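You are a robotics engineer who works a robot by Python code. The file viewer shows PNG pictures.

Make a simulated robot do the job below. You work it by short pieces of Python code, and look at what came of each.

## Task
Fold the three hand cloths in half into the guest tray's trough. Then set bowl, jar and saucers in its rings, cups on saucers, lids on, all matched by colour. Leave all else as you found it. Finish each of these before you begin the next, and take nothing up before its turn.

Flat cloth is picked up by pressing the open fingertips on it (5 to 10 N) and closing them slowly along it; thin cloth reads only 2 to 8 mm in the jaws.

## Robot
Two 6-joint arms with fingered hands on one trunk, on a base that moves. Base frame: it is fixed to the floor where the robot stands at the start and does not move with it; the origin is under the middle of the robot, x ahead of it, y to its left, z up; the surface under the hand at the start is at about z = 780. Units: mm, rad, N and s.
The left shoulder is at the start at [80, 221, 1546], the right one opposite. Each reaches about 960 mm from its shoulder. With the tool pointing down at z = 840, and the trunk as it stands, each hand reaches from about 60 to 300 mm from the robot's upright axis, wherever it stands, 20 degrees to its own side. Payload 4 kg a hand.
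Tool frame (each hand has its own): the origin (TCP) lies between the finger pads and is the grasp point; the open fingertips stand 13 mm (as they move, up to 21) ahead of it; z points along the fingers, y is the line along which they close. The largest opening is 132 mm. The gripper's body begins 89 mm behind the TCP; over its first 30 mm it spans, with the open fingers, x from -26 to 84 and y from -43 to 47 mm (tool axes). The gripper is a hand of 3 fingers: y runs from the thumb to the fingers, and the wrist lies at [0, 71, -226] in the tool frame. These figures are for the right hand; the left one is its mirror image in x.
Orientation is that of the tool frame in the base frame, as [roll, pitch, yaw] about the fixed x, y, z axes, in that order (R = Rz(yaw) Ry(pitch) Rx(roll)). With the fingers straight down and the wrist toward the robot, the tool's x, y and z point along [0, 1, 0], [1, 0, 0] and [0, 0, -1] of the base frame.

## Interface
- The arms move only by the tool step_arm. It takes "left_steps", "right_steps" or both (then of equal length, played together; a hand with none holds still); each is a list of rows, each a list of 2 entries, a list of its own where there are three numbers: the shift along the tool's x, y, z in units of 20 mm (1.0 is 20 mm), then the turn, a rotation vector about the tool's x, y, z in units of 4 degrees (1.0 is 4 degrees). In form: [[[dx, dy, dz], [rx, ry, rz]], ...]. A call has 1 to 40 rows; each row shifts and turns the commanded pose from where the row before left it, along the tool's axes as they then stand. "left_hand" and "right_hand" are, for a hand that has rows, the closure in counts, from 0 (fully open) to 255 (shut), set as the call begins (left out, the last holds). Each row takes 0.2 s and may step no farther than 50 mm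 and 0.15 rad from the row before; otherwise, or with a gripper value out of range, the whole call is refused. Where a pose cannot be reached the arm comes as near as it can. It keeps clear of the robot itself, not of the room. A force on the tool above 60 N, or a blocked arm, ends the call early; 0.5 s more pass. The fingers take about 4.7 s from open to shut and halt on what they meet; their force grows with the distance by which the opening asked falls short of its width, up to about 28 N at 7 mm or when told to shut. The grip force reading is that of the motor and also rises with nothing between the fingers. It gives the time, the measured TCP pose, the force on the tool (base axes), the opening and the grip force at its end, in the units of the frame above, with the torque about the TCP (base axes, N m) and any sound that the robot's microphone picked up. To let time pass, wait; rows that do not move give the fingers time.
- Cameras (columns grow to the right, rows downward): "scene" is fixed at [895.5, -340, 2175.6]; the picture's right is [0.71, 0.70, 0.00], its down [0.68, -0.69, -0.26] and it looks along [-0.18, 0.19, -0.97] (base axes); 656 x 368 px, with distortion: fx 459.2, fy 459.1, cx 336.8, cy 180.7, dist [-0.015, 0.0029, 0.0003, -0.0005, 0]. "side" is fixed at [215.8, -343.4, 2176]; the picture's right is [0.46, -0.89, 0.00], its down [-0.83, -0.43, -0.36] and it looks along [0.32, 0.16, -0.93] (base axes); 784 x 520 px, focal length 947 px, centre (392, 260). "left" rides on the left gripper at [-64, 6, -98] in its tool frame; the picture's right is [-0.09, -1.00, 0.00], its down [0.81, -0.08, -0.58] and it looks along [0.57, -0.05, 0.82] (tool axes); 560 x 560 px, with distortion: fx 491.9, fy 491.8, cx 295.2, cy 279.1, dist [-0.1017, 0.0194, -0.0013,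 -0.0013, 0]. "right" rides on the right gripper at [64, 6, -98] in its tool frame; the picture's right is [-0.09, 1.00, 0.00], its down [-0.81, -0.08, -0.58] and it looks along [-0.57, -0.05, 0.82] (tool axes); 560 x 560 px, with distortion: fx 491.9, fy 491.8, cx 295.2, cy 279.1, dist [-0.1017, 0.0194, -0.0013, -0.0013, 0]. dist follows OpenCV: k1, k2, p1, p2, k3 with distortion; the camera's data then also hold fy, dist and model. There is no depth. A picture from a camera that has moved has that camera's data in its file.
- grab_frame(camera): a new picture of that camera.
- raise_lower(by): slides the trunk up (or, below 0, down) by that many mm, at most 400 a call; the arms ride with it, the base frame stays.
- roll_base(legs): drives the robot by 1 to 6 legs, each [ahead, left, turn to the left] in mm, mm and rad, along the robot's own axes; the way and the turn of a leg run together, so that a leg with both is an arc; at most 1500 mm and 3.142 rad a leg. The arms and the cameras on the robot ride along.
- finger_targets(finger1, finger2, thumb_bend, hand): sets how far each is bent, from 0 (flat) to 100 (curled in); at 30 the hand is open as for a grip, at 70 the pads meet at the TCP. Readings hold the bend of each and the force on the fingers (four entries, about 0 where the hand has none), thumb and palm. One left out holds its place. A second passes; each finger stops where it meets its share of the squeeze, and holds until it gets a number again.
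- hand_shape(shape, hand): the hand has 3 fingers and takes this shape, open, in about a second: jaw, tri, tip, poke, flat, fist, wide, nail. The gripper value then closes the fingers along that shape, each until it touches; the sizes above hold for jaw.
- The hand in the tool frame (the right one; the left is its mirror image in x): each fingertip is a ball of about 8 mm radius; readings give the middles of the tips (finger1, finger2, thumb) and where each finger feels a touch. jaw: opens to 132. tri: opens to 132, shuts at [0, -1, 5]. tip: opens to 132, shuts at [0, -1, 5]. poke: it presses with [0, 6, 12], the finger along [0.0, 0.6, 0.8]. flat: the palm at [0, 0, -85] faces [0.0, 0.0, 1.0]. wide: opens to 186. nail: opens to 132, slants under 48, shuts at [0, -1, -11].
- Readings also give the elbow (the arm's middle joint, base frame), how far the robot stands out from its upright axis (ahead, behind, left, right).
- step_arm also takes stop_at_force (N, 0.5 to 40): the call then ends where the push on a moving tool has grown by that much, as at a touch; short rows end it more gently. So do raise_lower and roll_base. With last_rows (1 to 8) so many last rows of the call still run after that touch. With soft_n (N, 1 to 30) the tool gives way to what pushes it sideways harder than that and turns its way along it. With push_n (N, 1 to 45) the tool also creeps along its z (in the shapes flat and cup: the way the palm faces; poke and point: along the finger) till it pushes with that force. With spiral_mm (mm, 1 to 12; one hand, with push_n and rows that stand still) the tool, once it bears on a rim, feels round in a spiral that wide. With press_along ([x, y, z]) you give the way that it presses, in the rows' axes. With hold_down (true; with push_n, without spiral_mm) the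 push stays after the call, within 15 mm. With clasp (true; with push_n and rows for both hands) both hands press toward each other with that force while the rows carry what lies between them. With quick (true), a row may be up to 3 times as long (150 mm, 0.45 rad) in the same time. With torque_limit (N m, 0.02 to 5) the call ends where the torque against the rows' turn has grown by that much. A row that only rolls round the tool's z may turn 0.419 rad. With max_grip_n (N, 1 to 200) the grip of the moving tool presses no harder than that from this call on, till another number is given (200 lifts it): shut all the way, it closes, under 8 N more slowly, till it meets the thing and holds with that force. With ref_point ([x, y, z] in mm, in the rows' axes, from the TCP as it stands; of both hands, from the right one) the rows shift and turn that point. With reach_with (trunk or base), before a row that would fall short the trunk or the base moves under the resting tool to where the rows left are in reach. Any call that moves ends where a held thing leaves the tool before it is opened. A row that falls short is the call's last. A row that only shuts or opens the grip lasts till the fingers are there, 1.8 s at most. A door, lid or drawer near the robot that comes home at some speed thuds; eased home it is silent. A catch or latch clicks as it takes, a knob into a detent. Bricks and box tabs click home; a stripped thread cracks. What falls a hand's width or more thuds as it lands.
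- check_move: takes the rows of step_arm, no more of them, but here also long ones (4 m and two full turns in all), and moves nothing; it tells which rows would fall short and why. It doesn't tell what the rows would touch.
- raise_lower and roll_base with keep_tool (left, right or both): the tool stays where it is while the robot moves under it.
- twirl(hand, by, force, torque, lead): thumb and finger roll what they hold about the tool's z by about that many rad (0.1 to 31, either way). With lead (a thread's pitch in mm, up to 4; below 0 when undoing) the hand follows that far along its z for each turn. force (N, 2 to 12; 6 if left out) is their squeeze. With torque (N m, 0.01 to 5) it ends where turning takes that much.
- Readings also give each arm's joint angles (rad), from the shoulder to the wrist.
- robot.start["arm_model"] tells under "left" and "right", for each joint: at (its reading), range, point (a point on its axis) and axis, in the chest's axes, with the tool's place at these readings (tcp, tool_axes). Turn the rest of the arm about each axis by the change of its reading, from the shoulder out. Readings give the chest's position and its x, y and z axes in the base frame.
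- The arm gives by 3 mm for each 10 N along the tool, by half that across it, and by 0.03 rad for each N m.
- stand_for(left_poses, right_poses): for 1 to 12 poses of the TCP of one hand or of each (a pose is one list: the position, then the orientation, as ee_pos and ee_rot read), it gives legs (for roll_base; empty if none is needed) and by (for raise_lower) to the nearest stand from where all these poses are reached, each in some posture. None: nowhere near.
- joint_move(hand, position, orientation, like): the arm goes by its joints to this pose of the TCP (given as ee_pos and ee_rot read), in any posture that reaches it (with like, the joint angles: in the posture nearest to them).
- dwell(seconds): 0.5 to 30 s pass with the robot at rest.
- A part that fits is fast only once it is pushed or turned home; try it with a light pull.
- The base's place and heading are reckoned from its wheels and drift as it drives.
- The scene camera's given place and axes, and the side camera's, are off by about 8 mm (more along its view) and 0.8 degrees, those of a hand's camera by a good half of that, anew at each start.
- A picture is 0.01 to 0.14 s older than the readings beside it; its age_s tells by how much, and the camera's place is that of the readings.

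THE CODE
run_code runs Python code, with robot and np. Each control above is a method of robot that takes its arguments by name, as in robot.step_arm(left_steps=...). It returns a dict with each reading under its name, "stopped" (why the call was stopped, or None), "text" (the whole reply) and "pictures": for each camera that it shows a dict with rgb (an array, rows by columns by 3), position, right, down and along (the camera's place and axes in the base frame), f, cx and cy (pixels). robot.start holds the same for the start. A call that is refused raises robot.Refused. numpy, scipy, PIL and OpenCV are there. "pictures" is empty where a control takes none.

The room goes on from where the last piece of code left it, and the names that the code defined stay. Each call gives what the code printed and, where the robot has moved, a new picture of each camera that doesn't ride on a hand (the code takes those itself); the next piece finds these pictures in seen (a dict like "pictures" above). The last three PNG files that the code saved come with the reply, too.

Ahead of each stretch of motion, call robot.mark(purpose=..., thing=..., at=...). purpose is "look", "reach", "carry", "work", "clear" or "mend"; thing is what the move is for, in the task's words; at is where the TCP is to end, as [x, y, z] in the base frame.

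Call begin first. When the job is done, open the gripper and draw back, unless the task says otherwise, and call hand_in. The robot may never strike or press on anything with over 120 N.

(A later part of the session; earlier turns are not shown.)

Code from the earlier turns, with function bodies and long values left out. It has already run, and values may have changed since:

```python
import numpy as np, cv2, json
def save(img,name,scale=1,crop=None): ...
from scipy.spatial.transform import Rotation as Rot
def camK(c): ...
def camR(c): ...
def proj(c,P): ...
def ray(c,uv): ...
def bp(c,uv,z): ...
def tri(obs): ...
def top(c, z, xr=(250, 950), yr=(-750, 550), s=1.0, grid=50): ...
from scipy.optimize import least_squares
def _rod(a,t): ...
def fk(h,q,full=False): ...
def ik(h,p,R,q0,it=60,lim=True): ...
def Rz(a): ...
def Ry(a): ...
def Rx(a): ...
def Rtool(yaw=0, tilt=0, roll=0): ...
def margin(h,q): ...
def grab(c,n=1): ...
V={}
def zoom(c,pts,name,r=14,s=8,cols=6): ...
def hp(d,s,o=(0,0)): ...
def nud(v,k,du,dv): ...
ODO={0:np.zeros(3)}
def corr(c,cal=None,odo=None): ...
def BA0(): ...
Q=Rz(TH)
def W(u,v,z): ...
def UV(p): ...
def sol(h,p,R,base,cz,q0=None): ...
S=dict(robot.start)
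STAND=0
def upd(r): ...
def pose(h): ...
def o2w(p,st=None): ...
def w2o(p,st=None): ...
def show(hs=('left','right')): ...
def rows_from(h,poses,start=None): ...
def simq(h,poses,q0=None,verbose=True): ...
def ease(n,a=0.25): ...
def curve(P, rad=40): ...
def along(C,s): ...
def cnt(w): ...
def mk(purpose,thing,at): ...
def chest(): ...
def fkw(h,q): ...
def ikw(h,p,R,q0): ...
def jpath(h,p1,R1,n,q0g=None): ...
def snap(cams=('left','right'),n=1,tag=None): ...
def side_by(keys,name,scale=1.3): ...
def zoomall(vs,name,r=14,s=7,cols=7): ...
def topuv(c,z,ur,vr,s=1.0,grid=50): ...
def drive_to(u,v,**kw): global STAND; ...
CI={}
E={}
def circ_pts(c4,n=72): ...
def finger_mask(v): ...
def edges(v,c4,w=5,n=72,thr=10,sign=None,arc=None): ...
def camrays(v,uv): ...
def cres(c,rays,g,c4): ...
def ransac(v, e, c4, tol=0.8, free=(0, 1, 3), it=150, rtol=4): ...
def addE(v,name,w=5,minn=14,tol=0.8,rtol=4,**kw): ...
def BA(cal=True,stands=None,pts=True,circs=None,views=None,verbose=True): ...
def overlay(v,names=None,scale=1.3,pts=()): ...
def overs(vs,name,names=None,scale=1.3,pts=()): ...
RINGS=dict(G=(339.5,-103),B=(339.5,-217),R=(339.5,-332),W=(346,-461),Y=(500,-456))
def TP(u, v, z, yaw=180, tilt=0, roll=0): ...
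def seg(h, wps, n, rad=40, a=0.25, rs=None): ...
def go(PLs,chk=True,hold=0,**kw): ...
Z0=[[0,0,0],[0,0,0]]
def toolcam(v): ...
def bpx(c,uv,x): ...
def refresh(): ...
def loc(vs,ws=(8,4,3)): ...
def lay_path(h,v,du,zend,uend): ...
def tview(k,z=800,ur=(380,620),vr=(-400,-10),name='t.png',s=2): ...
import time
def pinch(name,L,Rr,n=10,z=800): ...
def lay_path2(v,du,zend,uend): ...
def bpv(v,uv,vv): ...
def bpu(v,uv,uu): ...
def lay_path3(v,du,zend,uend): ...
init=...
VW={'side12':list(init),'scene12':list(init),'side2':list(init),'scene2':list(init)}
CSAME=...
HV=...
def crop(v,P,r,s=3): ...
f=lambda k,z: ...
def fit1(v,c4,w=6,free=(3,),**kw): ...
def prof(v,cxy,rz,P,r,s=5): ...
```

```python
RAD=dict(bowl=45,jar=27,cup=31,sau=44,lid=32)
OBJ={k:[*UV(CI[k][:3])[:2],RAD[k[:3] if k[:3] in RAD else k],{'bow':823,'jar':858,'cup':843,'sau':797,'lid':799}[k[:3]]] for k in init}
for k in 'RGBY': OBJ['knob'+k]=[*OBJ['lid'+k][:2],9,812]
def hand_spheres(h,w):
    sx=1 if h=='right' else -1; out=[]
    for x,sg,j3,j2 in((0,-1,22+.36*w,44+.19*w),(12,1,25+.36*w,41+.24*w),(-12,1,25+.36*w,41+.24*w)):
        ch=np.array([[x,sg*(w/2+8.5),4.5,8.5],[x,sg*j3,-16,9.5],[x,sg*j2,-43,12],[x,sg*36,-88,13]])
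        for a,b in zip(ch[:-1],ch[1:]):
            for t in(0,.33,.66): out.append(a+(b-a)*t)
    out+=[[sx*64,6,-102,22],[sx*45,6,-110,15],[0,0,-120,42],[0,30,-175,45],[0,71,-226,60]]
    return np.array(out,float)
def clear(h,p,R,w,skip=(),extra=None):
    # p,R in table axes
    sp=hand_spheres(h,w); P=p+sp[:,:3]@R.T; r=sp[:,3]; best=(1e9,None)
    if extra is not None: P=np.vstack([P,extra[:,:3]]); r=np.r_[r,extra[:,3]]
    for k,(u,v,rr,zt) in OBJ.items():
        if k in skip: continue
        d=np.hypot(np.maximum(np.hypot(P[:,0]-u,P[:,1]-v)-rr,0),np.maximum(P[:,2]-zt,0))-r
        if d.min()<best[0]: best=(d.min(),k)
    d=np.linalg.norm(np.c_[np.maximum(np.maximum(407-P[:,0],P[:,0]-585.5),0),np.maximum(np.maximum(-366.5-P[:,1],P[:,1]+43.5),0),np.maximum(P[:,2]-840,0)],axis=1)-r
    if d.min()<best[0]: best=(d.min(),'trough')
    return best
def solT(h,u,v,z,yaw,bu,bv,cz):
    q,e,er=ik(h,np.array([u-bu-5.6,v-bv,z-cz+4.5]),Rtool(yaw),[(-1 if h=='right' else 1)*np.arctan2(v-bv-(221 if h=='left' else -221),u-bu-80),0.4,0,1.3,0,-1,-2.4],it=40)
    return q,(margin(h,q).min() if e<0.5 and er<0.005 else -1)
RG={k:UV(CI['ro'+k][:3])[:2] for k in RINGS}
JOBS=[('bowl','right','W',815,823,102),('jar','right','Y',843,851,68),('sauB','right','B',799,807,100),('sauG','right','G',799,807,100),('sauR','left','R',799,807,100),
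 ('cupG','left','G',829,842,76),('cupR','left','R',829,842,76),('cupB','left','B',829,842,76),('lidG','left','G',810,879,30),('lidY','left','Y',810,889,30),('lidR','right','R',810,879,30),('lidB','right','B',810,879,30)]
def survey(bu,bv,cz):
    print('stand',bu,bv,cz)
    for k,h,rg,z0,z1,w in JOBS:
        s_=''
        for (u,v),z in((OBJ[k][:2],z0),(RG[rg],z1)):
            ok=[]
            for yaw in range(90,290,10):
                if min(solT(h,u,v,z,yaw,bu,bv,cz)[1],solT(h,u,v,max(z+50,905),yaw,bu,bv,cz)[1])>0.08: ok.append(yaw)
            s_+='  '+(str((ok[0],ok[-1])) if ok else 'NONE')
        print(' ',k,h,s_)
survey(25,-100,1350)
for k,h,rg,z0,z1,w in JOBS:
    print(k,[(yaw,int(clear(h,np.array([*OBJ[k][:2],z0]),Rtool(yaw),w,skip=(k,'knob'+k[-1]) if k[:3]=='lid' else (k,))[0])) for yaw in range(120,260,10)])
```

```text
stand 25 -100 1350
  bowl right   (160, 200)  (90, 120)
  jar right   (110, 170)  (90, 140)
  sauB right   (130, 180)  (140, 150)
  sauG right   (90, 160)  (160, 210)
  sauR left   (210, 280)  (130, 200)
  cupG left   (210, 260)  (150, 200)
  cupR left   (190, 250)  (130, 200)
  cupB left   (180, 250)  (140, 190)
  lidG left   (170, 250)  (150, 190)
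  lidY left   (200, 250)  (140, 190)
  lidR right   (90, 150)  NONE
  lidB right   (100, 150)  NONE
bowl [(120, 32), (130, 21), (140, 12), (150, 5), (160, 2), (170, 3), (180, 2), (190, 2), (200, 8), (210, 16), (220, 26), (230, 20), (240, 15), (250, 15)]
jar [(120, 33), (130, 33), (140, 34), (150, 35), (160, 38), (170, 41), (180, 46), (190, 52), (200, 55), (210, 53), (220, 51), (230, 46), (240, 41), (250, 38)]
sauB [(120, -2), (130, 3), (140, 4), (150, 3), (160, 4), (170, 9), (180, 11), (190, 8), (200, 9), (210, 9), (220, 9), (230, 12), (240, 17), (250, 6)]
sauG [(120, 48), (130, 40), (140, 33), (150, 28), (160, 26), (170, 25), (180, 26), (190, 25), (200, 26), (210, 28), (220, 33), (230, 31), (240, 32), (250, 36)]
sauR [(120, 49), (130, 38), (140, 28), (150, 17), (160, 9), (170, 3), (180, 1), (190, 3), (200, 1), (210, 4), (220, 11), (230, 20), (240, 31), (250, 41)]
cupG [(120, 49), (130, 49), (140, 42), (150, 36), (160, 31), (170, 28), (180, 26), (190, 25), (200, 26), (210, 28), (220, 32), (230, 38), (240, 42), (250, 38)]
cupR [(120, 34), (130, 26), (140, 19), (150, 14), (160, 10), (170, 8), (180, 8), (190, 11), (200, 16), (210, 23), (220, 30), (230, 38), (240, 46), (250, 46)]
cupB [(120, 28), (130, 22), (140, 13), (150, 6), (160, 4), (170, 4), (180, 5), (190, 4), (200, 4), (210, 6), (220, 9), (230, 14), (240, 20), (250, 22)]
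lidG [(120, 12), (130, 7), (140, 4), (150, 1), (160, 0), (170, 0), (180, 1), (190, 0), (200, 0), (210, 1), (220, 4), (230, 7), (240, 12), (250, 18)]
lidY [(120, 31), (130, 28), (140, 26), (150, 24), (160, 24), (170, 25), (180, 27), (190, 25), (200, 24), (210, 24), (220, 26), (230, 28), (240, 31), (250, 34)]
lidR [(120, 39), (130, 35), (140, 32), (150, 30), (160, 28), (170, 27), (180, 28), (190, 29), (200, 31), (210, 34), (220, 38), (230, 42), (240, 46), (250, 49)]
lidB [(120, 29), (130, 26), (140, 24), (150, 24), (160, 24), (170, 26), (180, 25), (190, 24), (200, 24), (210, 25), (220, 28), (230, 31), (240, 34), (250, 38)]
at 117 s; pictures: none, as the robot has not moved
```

```python
def mg(h,u,v,z,yaw,bu,bv,cz):
    q,m=solT(h,u,v,z,yaw,bu,bv,cz)
    if m<0: return -1
    M=margin(h,q); M[5]+=0.2; M[2]=min(q[3]-0.2,2.566-q[3]); return min(M.min(),abs(q[5])-0.1)
def best_yaw(h,u,v,zs,bu,bv,cz,yaws):
    return max((min(mg(h,u,v,z,y,bu,bv,cz) for z in zs),y) for y in yaws)
KEY=[('bowl','right',OBJ['bowl'][:2],(815,),(200,)),('jar','right',OBJ['jar'][:2],(843,),(160,170)),('sauB','right',OBJ['sauB'][:2],(799,),(170,180)),('lidB','right',OBJ['lidB'][:2],(810,),(130,140,150)),
 ('lidY','left',OBJ['lidY'][:2],(810,),(200,210,220)),('Yring','left',RG['Y'],(890,930),(140,150)),('Rr','right',RG['R'],(807,930),(110,130,150)),('Br','right',RG['B'],(807,930),(130,150,170)),('Wr','right',RG['W'],(823,920),(90,110,130)),('Gl','left',RG['G'],(842,930),(150,170,190))]
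for bu in(0,40,80):
  for bv in(-60,-110):
    for cz in(1350,1400,1440,1470):
        r_=[best_yaw(h,u,v,zs,bu,bv,cz,ys)[0] for k,h,(u,v),zs,ys in KEY]
        print(bu,bv,cz,'min %.2f'%min(r_),' '.join('%s %.2f'%(k[0],x) for k,x in zip(KEY,r_)))
```

```text
0 -60 1350 min 0.05 bowl 0.32 jar 0.62 sauB 0.55 lidB 0.41 lidY 0.43 Yring 0.20 Rr 0.07 Br 0.05 Wr 0.17 Gl 0.28
0 -60 1400 min -1.00 bowl 0.27 jar 0.43 sauB 0.24 lidB -1.00 lidY -1.00 Yring -1.00 Rr 0.18 Br 0.18 Wr 0.30 Gl 0.38
0 -60 1440 min -1.00 bowl -1.00 jar -1.00 sauB -1.00 lidB -1.00 lidY -1.00 Yring -1.00 Rr 0.27 Br 0.28 Wr 0.40 Gl 0.46
0 -60 1470 min -1.00 bowl -1.00 jar -1.00 sauB -1.00 lidB -1.00 lidY -1.00 Yring -1.00 Rr 0.35 Br 0.35 Wr 0.48 Gl 0.53
0 -110 1350 min 0.04 bowl 0.25 jar 0.54 sauB 0.44 lidB 0.53 lidY 0.36 Yring 0.55 Rr 0.04 Br 0.10 Wr 0.13 Gl 0.20
0 -110 1400 min -1.00 bowl -1.00 jar 0.32 sauB -1.00 lidB 0.05 lidY -1.00 Yring 0.48 Rr 0.15 Br 0.20 Wr 0.23 Gl 0.32
0 -110 1440 min -1.00 bowl -1.00 jar -1.00 sauB -1.00 lidB -1.00 lidY -1.00 Yring 0.29 Rr 0.24 Br 0.30 Wr 0.33 Gl 0.41
0 -110 1470 min -1.00 bowl -1.00 jar -1.00 sauB -1.00 lidB -1.00 lidY -1.00 Yring -1.00 Rr 0.32 Br 0.37 Wr 0.41 Gl 0.48
40 -60 1350 min -1.00 bowl 0.34 jar 0.63 sauB 0.64 lidB 0.68 lidY 0.70 Yring 0.46 Rr -1.00 Br 0.01 Wr 0.13 Gl 0.22
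40 -60 1400 min 0.10 bowl 0.38 jar 0.69 sauB 0.63 lidB 0.49 lidY 0.52 Yring 0.24 Rr 0.10 Br 0.12 Wr 0.24 Gl 0.32
40 -60 1440 min -1.00 bowl 0.40 jar 0.55 sauB 0.42 lidB 0.19 lidY 0.26 Yring -1.00 Rr 0.20 Br 0.22 Wr 0.33 Gl 0.41
40 -60 1470 min -1.00 bowl -1.00 jar 0.41 sauB -1.00 lidB -1.00 lidY -1.00 Yring -1.00 Rr 0.28 Br 0.30 Wr 0.41 Gl 0.48
40 -110 1350 min -1.00 bowl 0.45 jar 0.73 sauB 0.72 lidB 0.74 lidY 0.67 Yring 0.58 Rr -1.00 Br 0.03 Wr 0.09 Gl 0.14
40 -110 1400 min 0.11 bowl 0.36 jar 0.66 sauB 0.53 lidB 0.59 lidY 0.47 Yring 0.63 Rr 0.11 Br 0.14 Wr 0.20 Gl 0.26
40 -110 1440 min -1.00 bowl -1.00 jar 0.52 sauB 0.16 lidB 0.38 lidY 0.11 Yring 0.51 Rr 0.21 Br 0.23 Wr 0.30 Gl 0.35
40 -110 1470 min -1.00 bowl -1.00 jar 0.28 sauB -1.00 lidB -1.00 lidY -1.00 Yring 0.38 Rr 0.28 Br 0.31 Wr 0.37 Gl 0.43
80 -60 1350 min -1.00 bowl 0.37 jar 0.61 sauB 0.63 lidB 0.77 lidY 0.80 Yring 0.64 Rr -1.00 Br -1.00 Wr 0.05 Gl 0.17
80 -60 1400 min 0.02 bowl 0.41 jar 0.67 sauB 0.70 lidB 0.75 lidY 0.77 Yring 0.51 Rr 0.02 Br 0.06 Wr 0.16 Gl 0.27
80 -60 1440 min 0.13 bowl 0.45 jar 0.72 sauB 0.70 lidB 0.60 lidY 0.63 Yring 0.25 Rr 0.13 Br 0.16 Wr 0.26 Gl 0.36
80 -60 1470 min -1.00 bowl 0.51 jar 0.70 sauB 0.53 lidB 0.44 lidY 0.49 Yring -1.00 Rr 0.21 Br 0.25 Wr 0.34 Gl 0.44
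80 -110 1350 min -1.00 bowl 0.47 jar 0.70 sauB 0.73 lidB 0.85 lidY 0.72 Yring 0.61 Rr -1.00 Br -1.00 Wr 0.00 Gl 0.08
80 -110 1400 min 0.04 bowl 0.53 jar 0.77 sauB 0.77 lidB 0.81 lidY 0.75 Yring 0.66 Rr 0.04 Br 0.08 Wr 0.12 Gl 0.22
80 -110 1440 min 0.15 bowl 0.43 jar 0.77 sauB 0.61 lidB 0.68 lidY 0.60 Yring 0.68 Rr 0.15 Br 0.18 Wr 0.22 Gl 0.31
80 -110 1470 min -1.00 bowl -1.00 jar 0.65 sauB 0.40 lidB 0.55 lidY 0.39 Yring 0.54 Rr 0.23 Br 0.26 Wr 0.30 Gl 0.39
at 117 s; pictures: none, as the robot has not moved
```

```python
def toT(p,R): 
    return UV(o2w(p)),Q.T@Rz(ODO[STAND][2])@R
def pathclear(h,pl,w,skip=(),held=None):
    best=(1e9,None,None)
    for i,(p,R) in enumerate(pl):
        pt,Rt=toT(p,R); ex=None
        if held is not None:   # (radius, drop of the bottom below the TCP)
            a=np.arange(12)*np.pi/6; ex=np.c_[pt[0]+(held[0]-3)*np.cos(a),pt[1]+(held[0]-3)*np.sin(a),np.full(12,pt[2]-held[1]+3),np.full(12,3.)]
        d,k=clear(h,pt,Rt,w,skip,ex)
        if d<best[0]: best=(round(d,1),k,i)
    return best
def arms_gap(pa,pb):
    # smallest distance between the two arms' links (capsule model), poses per row
    qs={h:np.array(S[h+'_joint angles']) for h in('left','right')}; best=1e9; n=max(len(pa or []),len(pb or [])); cp,C=chest()
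    for i in range(n):
        B={}
        for h,pl in(('left',pa),('right',pb)):
            if pl: qs[h]=ikw(h,*pl[i],qs[h])[0]
            p,R,pts,axs=fk(h,qs[h],True); sp=hand_spheres(h,90); L=[np.c_[p+sp[:,:3]@R.T,sp[:,3]]]
            for a,b,r in((pts[1],pts[2],65),(pts[2],pts[4],55)): L.append(np.c_[a+np.linspace(0,1,8)[:,None]*(b-a),np.full(8,r)])
            B[h]=np.vstack(L)
        d=np.linalg.norm(B['left'][:,None,:3]-B['right'][None,:,:3],axis=2)-B['left'][:,3:]-B['right'][:,3]; best=min(best,d.min())
    return round(best)
def nrows(h,wps,speed=26,mn=6):
    p,R=pose(h); L=0;A=0
    for p2,R2 in wps: L+=np.linalg.norm(p2-p); A+=np.linalg.norm(Rot.from_matrix(R.T@R2).as_rotvec()); p,R=p2,R2
    return int(min(40,max(mn,np.ceil(L/speed)+3,np.ceil(A/0.09))))
mk('reach','bowl',W(678,64,890))
drive_to(72,-97); time.sleep(0.6); show()
k=snap(('left','right'))
def loc2(vs,ws=(10,5,3)):
    for w in ws:
        for v,ks in vs: n_=[addE(v,c,w=w,minn=25,rtol=1.5,thr=7,tol=0.7) for c in ks]
        BA(cal=False,stands=[STAND],pts=False,circs=[],views=[v for v in V if V[v]['stand']==STAND],verbose=(w==ws[-1]))
loc2([(k[0],['cupB','sauB','sauG','lidG','jar']),(k[1],['lidG','sauB','cupB','bowl','cupR'])])
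overs(k,'a.png',list(init))
```

```text
leg [77.8 75.1] 0.0
t 118.7 base [57.2, -109.7, -0.137] chest [61.6, -112.0, 1449.6]
left p [619.1 -79.2 945.4] uv [622.6  13.3 945.4] rot [3.14, 0.002, -1.714] F [0.4, -0.1, -0.7] M [0.03, 0.04, 0.04] gap 39.9 grip 0.1
    ff [0.0, 0.0, 0.0, 0.1, 0.0, 0.0] tips [[-12.0, 27.6, 6.4], [12.6, 28.0, 5.0], [-0.5, -28.8, 3.7]] q [-0.272, 0.113, 0.0, 1.833, -0.18, -1.271, -2.88]
right p [ 587.6 -314.4  945.6] uv [ 624.5 -224.   945.6] rot [-3.138, -0.007, -1.712] F [0.2, 0.2, -0.2] M [-0.01, 0.01, -0.03] gap 40.9 grip 0.0
    ff [0.0, 0.0, 0.0, 0.1, 0.0, 0.0] tips [[11.9, 27.9, 5.4], [-12.1, 28.2, 4.9], [-0.4, -29.3, 4.2]] q [-0.236, 0.106, 0.0, 1.843, -0.166, -1.265, -2.913]
views ['left27', 'right27']
cost 40.1 n 589
odo 7 [-1.6  5.5] 0.42
at 119 s; pictures: scene, side, a.png
```

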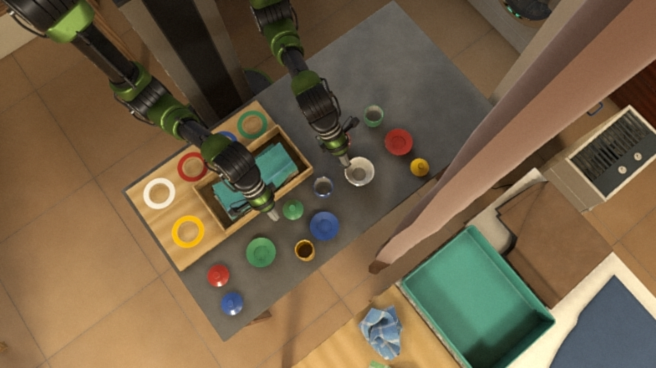

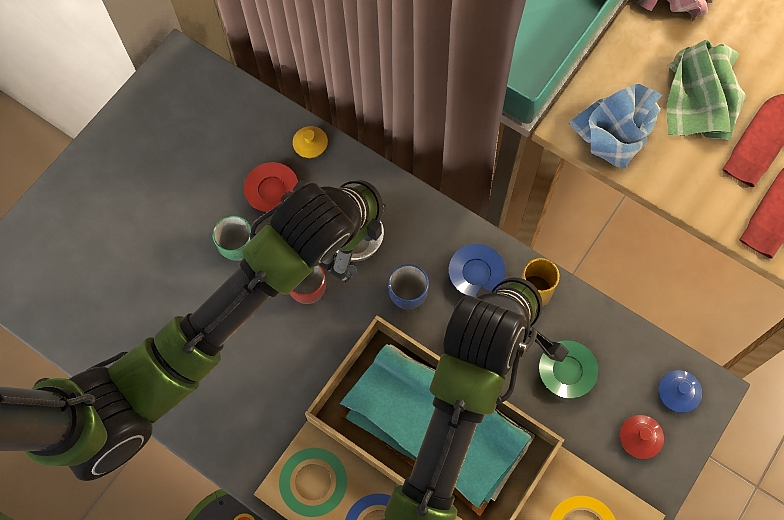

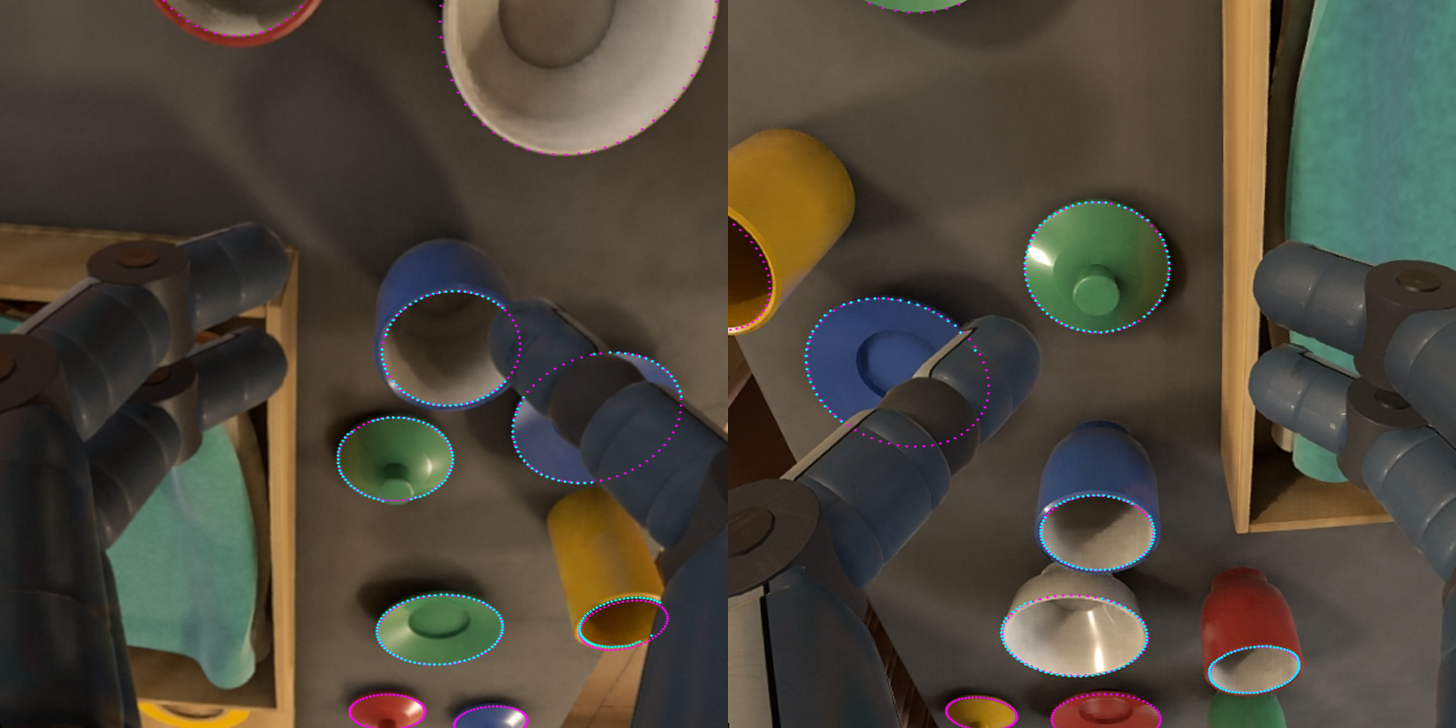

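```python
E['left27'].pop('jar',None)
BA(cal=False,stands=[STAND],pts=False,circs=[],views=['left27','right27'])
def cuv(k): return UV(CI[k][:3])[:2]
wr=[TP(*cuv('bowl'),935,203),TP(*cuv('bowl'),875,203)]; wl=[TP(640,330,935,228)]
n=18
pr=seg('right',wr,n,rad=45); pl=seg('left',wl,14)+[wl[-1]]*(n-14)
simq('right',pr+[TP(*cuv('bowl'),816,203)]); simq('left',pl)
print(pathclear('right',pr+seg('right',[TP(*cuv('bowl'),816,203)],1),104,('bowl',)),pathclear('left',pl,100),arms_gap(pl,pr))
go({'left':pl,'right':pr},right_hand=cnt(104),left_hand=cnt(100)); show()
k=snap()
def meas(v,name,w=8,free=(0,1),c4=None,**kw):
    kw.setdefault('thr',7)
    c4=np.array(CI[name] if c4 is None else c4,float); c=corr(V[v]); fr=list(free)
    for ww in(w,4,2.5):
        e=ransac(v,edges(v,c4,ww,n=120,**kw),c4,0.7,rtol=1.5,it=300); rays=camrays(v,e[:,:2])
        def f_(x):
            d=c4.copy(); d[fr]=x; return cres(c,rays,e[:,2],d)
        s_=least_squares(f_,c4[fr],loss='soft_l1',f_scale=0.5); c4[fr]=s_.x
    print(v,name,'uv',UV(c4[:3]),'r',c4[3].round(1),'d',UV(c4[:3]-CI[name][:3]),'n',len(e),'sd',np.std(s_.fun).round(2))
    LAST[(v,name)]=(c4,e); return c4
LAST={}
def mview(v,scale=1.3):
    c=corr(V[v]); im=cv2.resize(c['rgb'],None,fx=scale,fy=scale,interpolation=cv2.INTER_CUBIC)
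    T=lambda p:tuple(int(round(((x+0.5)*scale-0.5)*16)) for x in p)
    for (vv,nm),(c4,e) in LAST.items():
        if vv!=v: continue
        for p in proj(c,circ_pts(c4,90)[0]):
            if abs(p).max()<1000: cv2.circle(im,T(p),10,(255,0,255),-1,cv2.LINE_AA,4)
        for p in e: cv2.circle(im,T(p[:2]),12,(0,255,255),-1,cv2.LINE_AA,4)
    return im
b=meas(k[1],'bowl'); meas(k[1],'bowl',free=(0,1,2)); meas(k[0],'sauR')
save(np.hstack([mview(k[0]),mview(k[1])]),'a.png')
```

```text
cost 12.1 n 536
odo 7 [-1.7  5.2] 0.46
right worst 0.0 margins [1.2 1.3 0.5 2.6 0.7 0.1] maxdq 0.35 qend [-0.7  0.7  0.5 -0.3 -0.6 -2.7]
left worst 0.0 margins [1.5 1.3 0.7 2.5 0.7 0.1] maxdq 0.06 qend [ 0.3  0.3  1.6 -0.3 -1.3 -2.6]
(np.float64(10.2), 'cupR', 18) (np.float64(81.4), 'cupG', 9) 117
t 123.6 base [57.2, -109.7, -0.137] chest [64.3, -109.4, 1449.6]
left p [683.4 232.  934.3] uv [640.4 331.  934.3] rot [-3.142, 0.002, -0.876] F [-0.6, 0.7, -1.1] M [-0.1, -0.13, -0.01] gap 97.4 grip 0.0
    ff [0.0, 0.0, 0.1, 0.0, 0.0, 0.0] tips [[-12.3, 58.4, 4.8], [11.7, 58.2, 5.3], [0.2, -59.3, 4.6]] q [0.332, 0.243, 0.0, 1.635, -0.333, -1.258, -2.637]
right p [683.7 -37.8 874.4] uv [679.   63.9 874.4] rot [3.142, -0.002, -1.311] F [0.0, -0.8, 0.1] M [0.11, 0.01, 0.02] gap 104.4 grip 0.1
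    ff [0.0, 0.0, 0.0, 0.1, 0.0, 0.0] tips [[11.2, 59.9, 5.2], [-12.5, 59.4, 6.0], [-0.5, -61.0, 3.7]] q [-0.654, 0.585, 0.0, 0.932, -0.222, -0.845, -2.8]
views ['left28', 'right28']
Traceback (most recent call last):
  File "code43", line 32, in <module>
    b=meas(k[1],'bowl'); meas(k[1],'bowl',free=(0,1,2)); meas(k[0],'sauR')
  File "code43", line 16, in meas
    e=ransac(v,edges(v,c4,ww,n=120,**kw),c4,0.7,rtol=1.5,it=300); rays=camrays(v,e[:,:2])
                                                                       ~~~~~~~^^^^^^^^^^^
  File "code15", line 31, in camrays
    K,d=camK(V[v]); nn=cv2.undistortPointsIter(np.array(uv,float).reshape(-1,1,2),K,d,None,None,(cv2.TERM_CRITERIA_COUNT|cv2.TERM_CRITERIA_EPS,50,1e-9)).reshape(-1,2)
                       ~~~~~~~~~~~~~~~~~~~~~~~^^^^^^^^^^^^^^^^^^^^^^^^^^^^^^^^^^^^^^^^^^^^^^^^^^^^^^^^^^^^^^^^^^^^^^^^^^^^^^^^^^^^^^^^^^^^^^^^^^^^^^^^^^
cv2.error: OpenCV(4.12.0) /io/opencv/modules/calib3d/src/undistort.dispatch.cpp:347: error: (-215:Assertion failed) CV_IS_MAT(_src) && CV_IS_MAT(_dst) && (_src->rows == 1 || _src->cols == 1) && (_dst->rows == 1 || _dst->cols == 1) && _src->cols + _src->rows - 1 == _dst->rows + _dst->cols - 1 && (CV_MAT_TYPE(_src->type) == CV_32FC2 || CV_MAT_TYPE(_src->type) == CV_64FC2) && (CV_MAT_TYPE(_dst->type) == CV_32FC2 || CV_MAT_TYPE(_dst->type) == CV_64FC2) in function 'cvUndistortPointsInternal'
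at 124 s; pictures: scene, side
```

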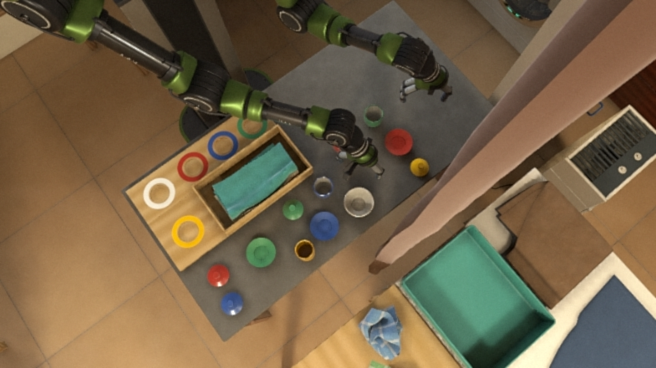

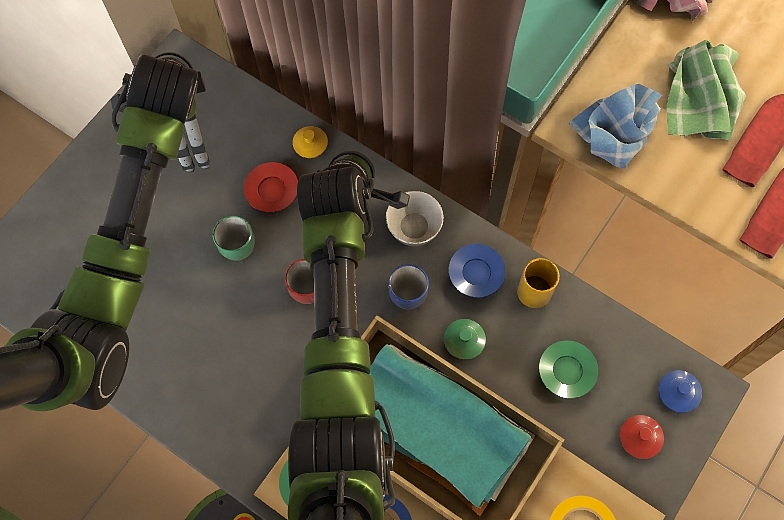

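```python
print(S['text'][-900:])
k=snap(('left','right','side','scene'))
overs(k[:2],'a.png',list(init))
save(np.hstack([topuv(corr(V[k[2]]),822,(520,850),(-300,280),1.4),topuv(corr(V[k[3]]),822,(520,850),(-300,280),1.4)]),'t.png')
save(overlay(k[2],list(CI),2),'b.png')
```

```text
95.0, 121.0, 1095.0]
right_ee_pos: [683.7, -37.8, 874.4]
right_ee_rot: [3.142, -0.002, -1.311]
right_wrist_force: [0.0, -0.8, 0.1]
right_moment: [0.11, 0.01, 0.02]
right_finger_gap: 104.4
right_gripper_force: 0.1
right_shape: jaw
right_bend: [39.0, 39.0, 38.0]
right_finger forces: [0.0, 0.0, 0.0, 0.1, 0.0, 0.0]
right_fingertips: [[11.2, 59.9, 5.2], [-12.5, 59.4, 6.0], [-0.5, -61.0, 3.7]]
right_joint angles: [-0.654, 0.585, 0.0, 0.932, -0.222, -0.845, -2.8]
right_elbow: [316.0, -223.0, 1158.0]
left joints allow a turn about the tool's z of: [0.175, -1.396]
right joints allow a turn about the tool's z of: [1.047, 0.0]
trunk travel left (down, up): [-702.0, 138.0]
robot x, y, heading: [57.2, -109.7, -0.137]
stands out: [680.0, 290.0, 490.0, 320.0]
chest position: [64.3, -109.4, 1449.6]
chest axes: [[0.9902, -0.1396, -0.0027], [0.1396, 0.9902, -0.0013], [0.0029, 0.0009, 1.0]]
stops so far: 1
views ['left29', 'right29', 'side29', 'scene29']
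at 124 s; pictures: a.png, t.png, b.png
```

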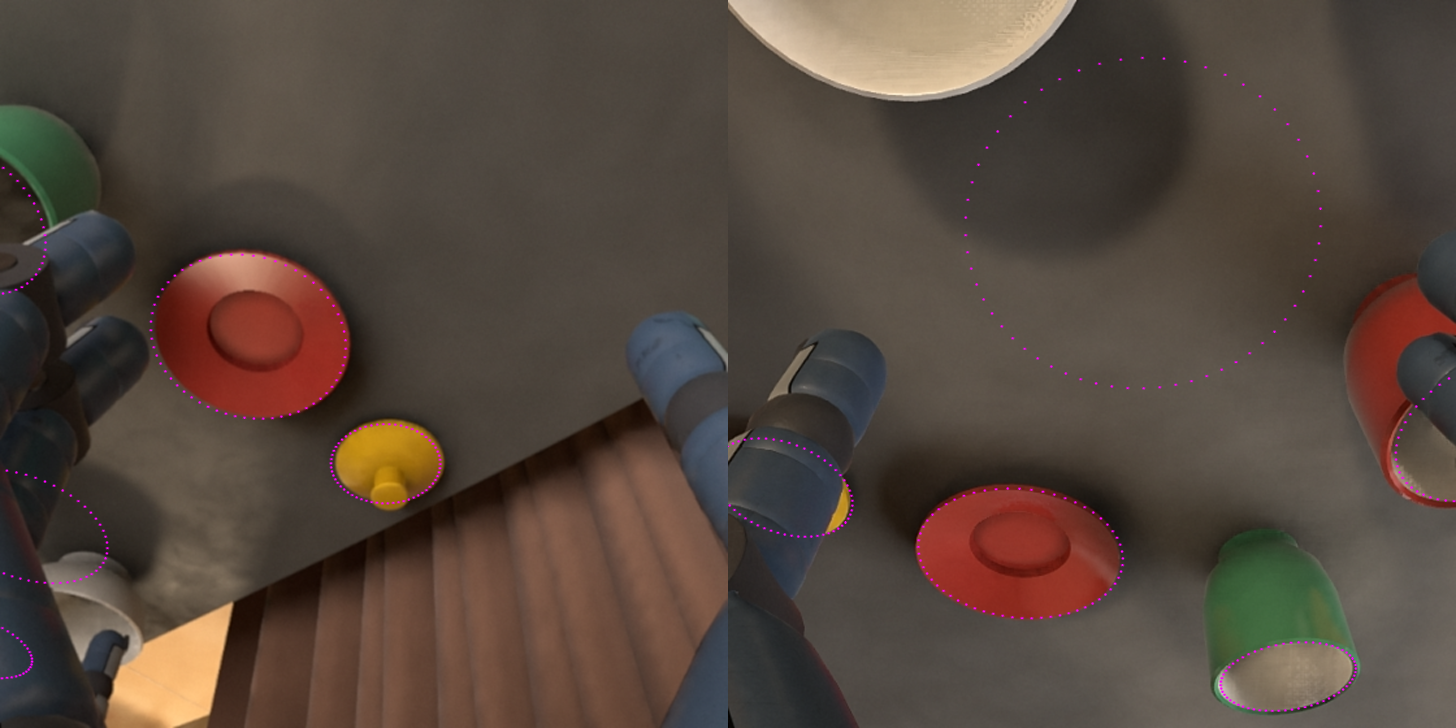

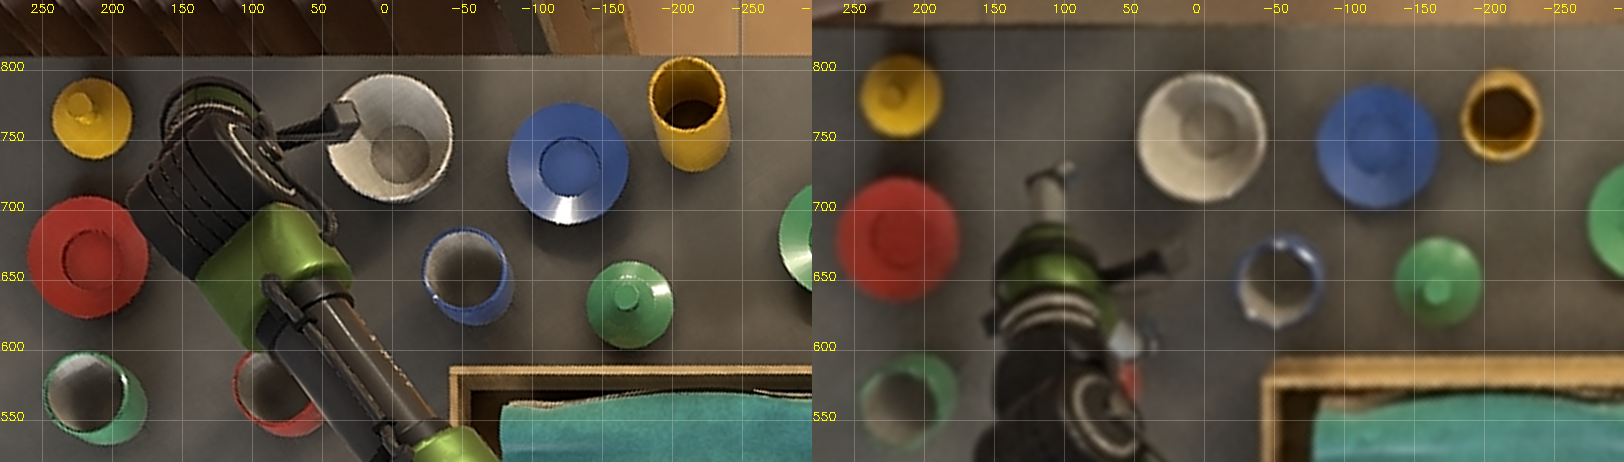

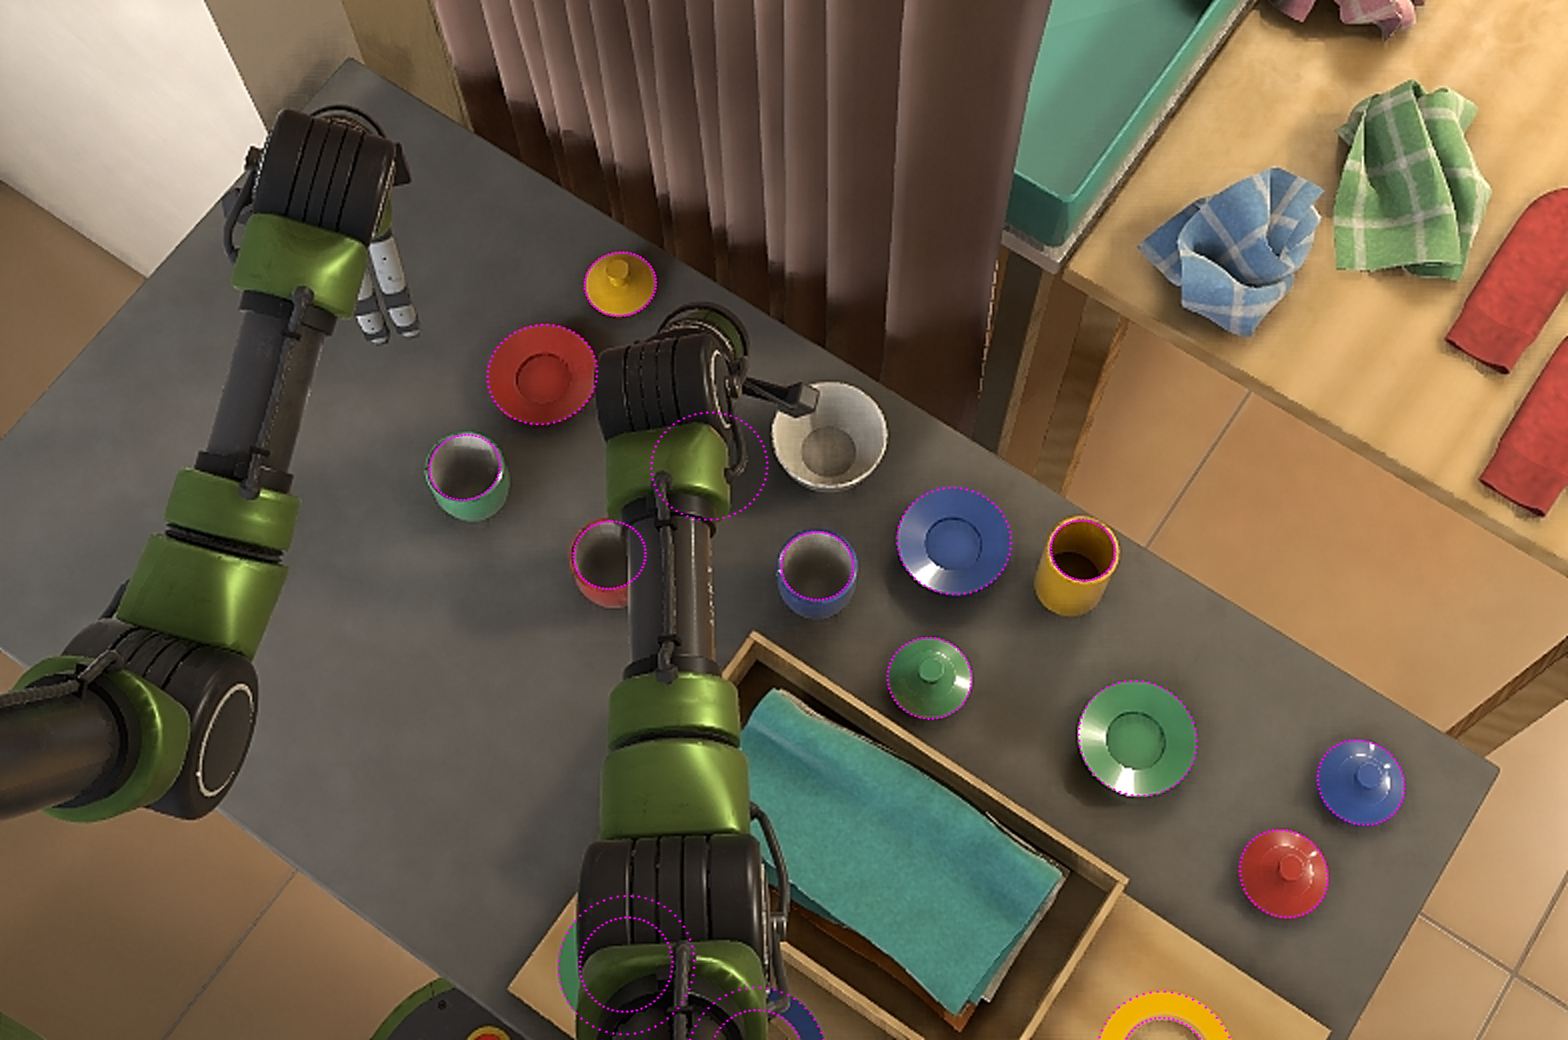

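```python
for v in E: E[v].pop('bowl',None)
CI['bowl']=np.r_[W(752,1.5,822.4),44.8]
meas('side29','bowl',w=4); b=meas('right29','bowl'); CI['bowl'][:2]=meas('side29','bowl',w=4)[:2]
OBJ['bowl'][:2]=cuv('bowl')
bu,bv,_=UV(o2w([*S['robot x, y, heading'][:2],0])); print(bu,bv)
for y in range(160,205,5): print(y,clear('right',np.array([*cuv('bowl'),816]),Rtool(y),104,('bowl',)),[round(mg('right',*cuv('bowl'),z,y,bu,bv,1450),2) for z in(816,875,890,905)])
```

```text
side29 bowl uv [752.1   1.7 822.4] r 44.8 d [0.1 0.2 0. ] n 104 sd 0.19
right29 bowl uv [753.    3.  822.4] r 44.8 d [1.  1.5 0. ] n 36 sd 0.14
side29 bowl uv [752.1   1.7 822.4] r 44.8 d [0.1 0.2 0. ] n 104 sd 0.19
69.04332836799611 -96.1344378316984
160 (np.float64(34.789057761381926), 'cupB') [-1, -1, np.float64(0.22), np.float64(0.36)]
165 (np.float64(29.501352937862947), 'cupB') [-1, np.float64(0.11), np.float64(0.31), np.float64(0.42)]
170 (np.float64(24.51944450993362), 'cupB') [-1, np.float64(0.24), np.float64(0.38), np.float64(0.47)]
175 (np.float64(19.960558601896714), 'cupB') [-1, np.float64(0.31), np.float64(0.42), np.float64(0.51)]
180 (np.float64(15.963029796705365), 'cupB') [-1, np.float64(0.36), np.float64(0.46), np.float64(0.54)]
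185 (np.float64(12.680095182103473), 'cupB') [-1, np.float64(0.4), np.float64(0.49), np.float64(0.57)]
190 (np.float64(10.263875233633138), 'cupB') [-1, np.float64(0.43), np.float64(0.52), np.float64(0.52)]
195 (np.float64(8.840984987653508), 'cupB') [-1, np.float64(0.43), np.float64(0.41), np.float64(0.4)]
200 (np.float64(8.489930899287627), 'cupB') [-1, np.float64(0.29), np.float64(0.28), np.float64(0.27)]
at 124 s; pictures: none, as the robot has not moved
```

```python
mk('reach','bowl',W(*cuv('bowl'),817))
wr=[TP(752.5,2,885,180)]
pr=seg('right',wr,8); print(pathclear('right',pr,104))
go({'right':pr}); show(('right',))
k=snap(('right',))
b=meas(k[0],'bowl'); meas(k[0],'bowl',free=(0,1,2)); meas(k[0],'sauR'); meas(k[0],'lidY')
save(mview(k[0],1.6),'a.png')
```

```text
(np.float64(30.7), 'cupR', 0)
t 125.7 base [57.2, -109.7, -0.137] chest [64.5, -109.5, 1449.6]
right p [ 748.3 -109.9  884.6] uv [753.2   1.7 884.6] rot [-3.142, 0.002, -1.714] F [-0.1, -0.2, 0.0] M [0.04, -0.02, -0.01] gap 104.4 grip 0.1
    ff [0.0, 0.0, 0.0, 0.0, 0.0, 0.1] tips [[11.2, 59.9, 5.2], [-12.5, 59.4, 6.0], [-0.5, -61.0, 3.7]] q [-0.539, 0.745, 0.0, 0.679, -0.456, -0.852, -2.396]
views ['right30']
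right30 bowl uv [753.    2.6 822.4] r 44.8 d [0.9 0.9 0. ] n 118 sd 0.32
right30 bowl uv [752.9   2.7 821.7] r 44.8 d [ 0.9  1.  -0.7] n 117 sd 0.27
right30 sauR uv [675.  228.1 796.9] r 43.9 d [0.6 0.8 0. ] n 118 sd 0.11
right30 lidY uv [779.2 228.6 788.8] r 29.2 d [1.1 1.5 0. ] n 98 sd 0.24
at 126 s; pictures: scene, side, a.png
```

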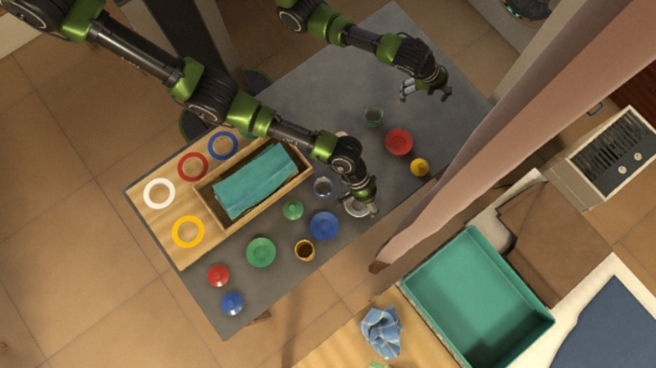

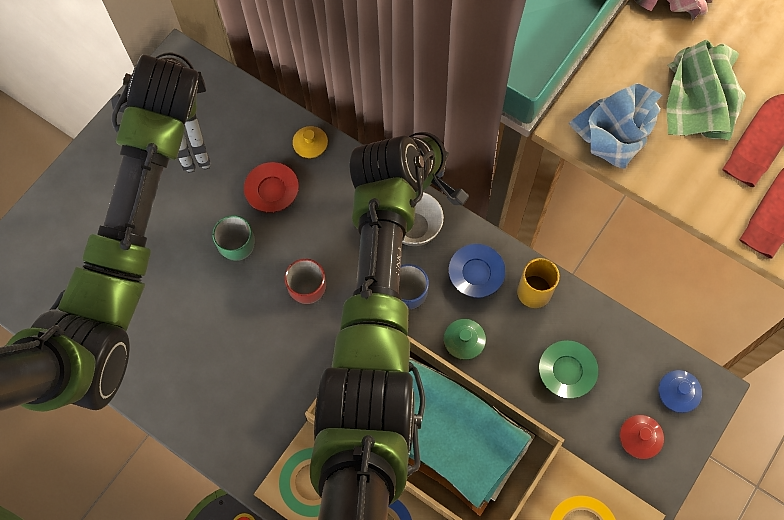

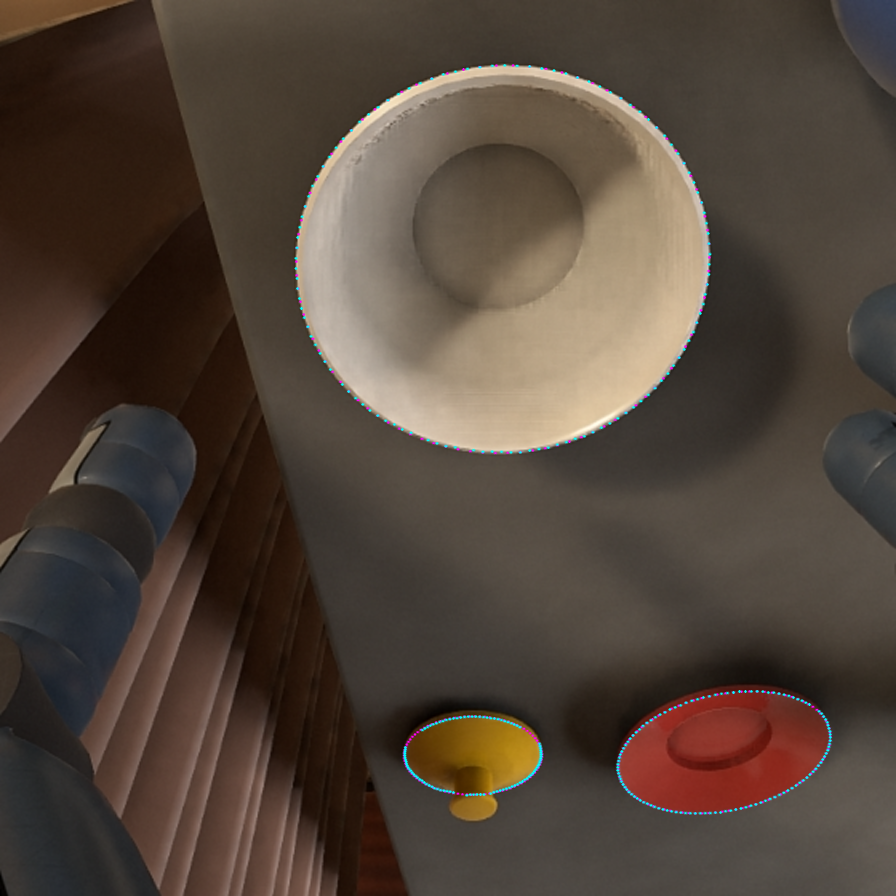

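```python
r=upd(robot.raise_lower(by=-68,stop_at_force=6)); show(('right',))
k=snap(('right',)); b=meas(k[0],'bowl'); save(mview(k[0]),'b.png')
def close(h,F_,n=6):
    r=upd(robot.step_arm(**{h+'_steps':[Z0]*n,h+'_hand':255},max_grip_n=F_)); show((h,)); return r
off=b[:2]-o2w(pose('right')[0])[:2]; print('off',off)
if not r['stopped'] and np.linalg.norm(off)<3:
    close('right',12)
    k=snap(('right',)); b=meas(k[0],'bowl',free=(0,1,2)); save(mview(k[0]),'a.png')
```

```text
t 130.5 base [57.2, -109.7, -0.137] chest [64.5, -109.6, 1383.4]
right p [ 747.7 -110.4  816.8] uv [752.7   1.2 816.8] rot [3.14, 0.002, -1.712] F [-0.3, -0.2, 0.3] M [0.03, -0.05, 0.0] gap 104.4 grip 0.0
    ff [0.0, 0.0, 0.0, 0.0, 0.1, 0.0] tips [[11.2, 59.9, 5.2], [-12.5, 59.4, 6.0], [-0.5, -61.0, 3.7]] q [-0.539, 0.745, 0.0, 0.674, -0.456, -0.846, -2.396]
views ['right31']
right31 bowl uv [753.1   2.5 822.4] r 44.8 d [1.  0.7 0. ] n 118 sd 0.73
off [0.6 1.2]
t 133.2 base [57.2, -109.7, -0.137] chest [64.6, -109.6, 1383.4]
right p [ 747.7 -110.4  816.5] uv [752.7   1.2 816.5] rot [3.14, 0.002, -1.712] F [-0.3, -0.2, 0.5] M [0.02, -0.04, 0.0] gap 76.7 grip 12.1
    ff [6.4, 6.5, 0.0, 0.0, 12.4, 0.0] tips [[12.2, 46.1, 5.0], [-12.0, 47.9, 5.2], [0.0, -47.8, 4.1]] q [-0.539, 0.745, 0.0, 0.674, -0.456, -0.846, -2.396]
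views ['right32']
right32 bowl uv [752.1   2.8 822.1] r 44.8 d [ 0.   1.1 -0.3] n 82 sd 0.34
at 133 s; pictures: scene, side, b.png, a.png
```

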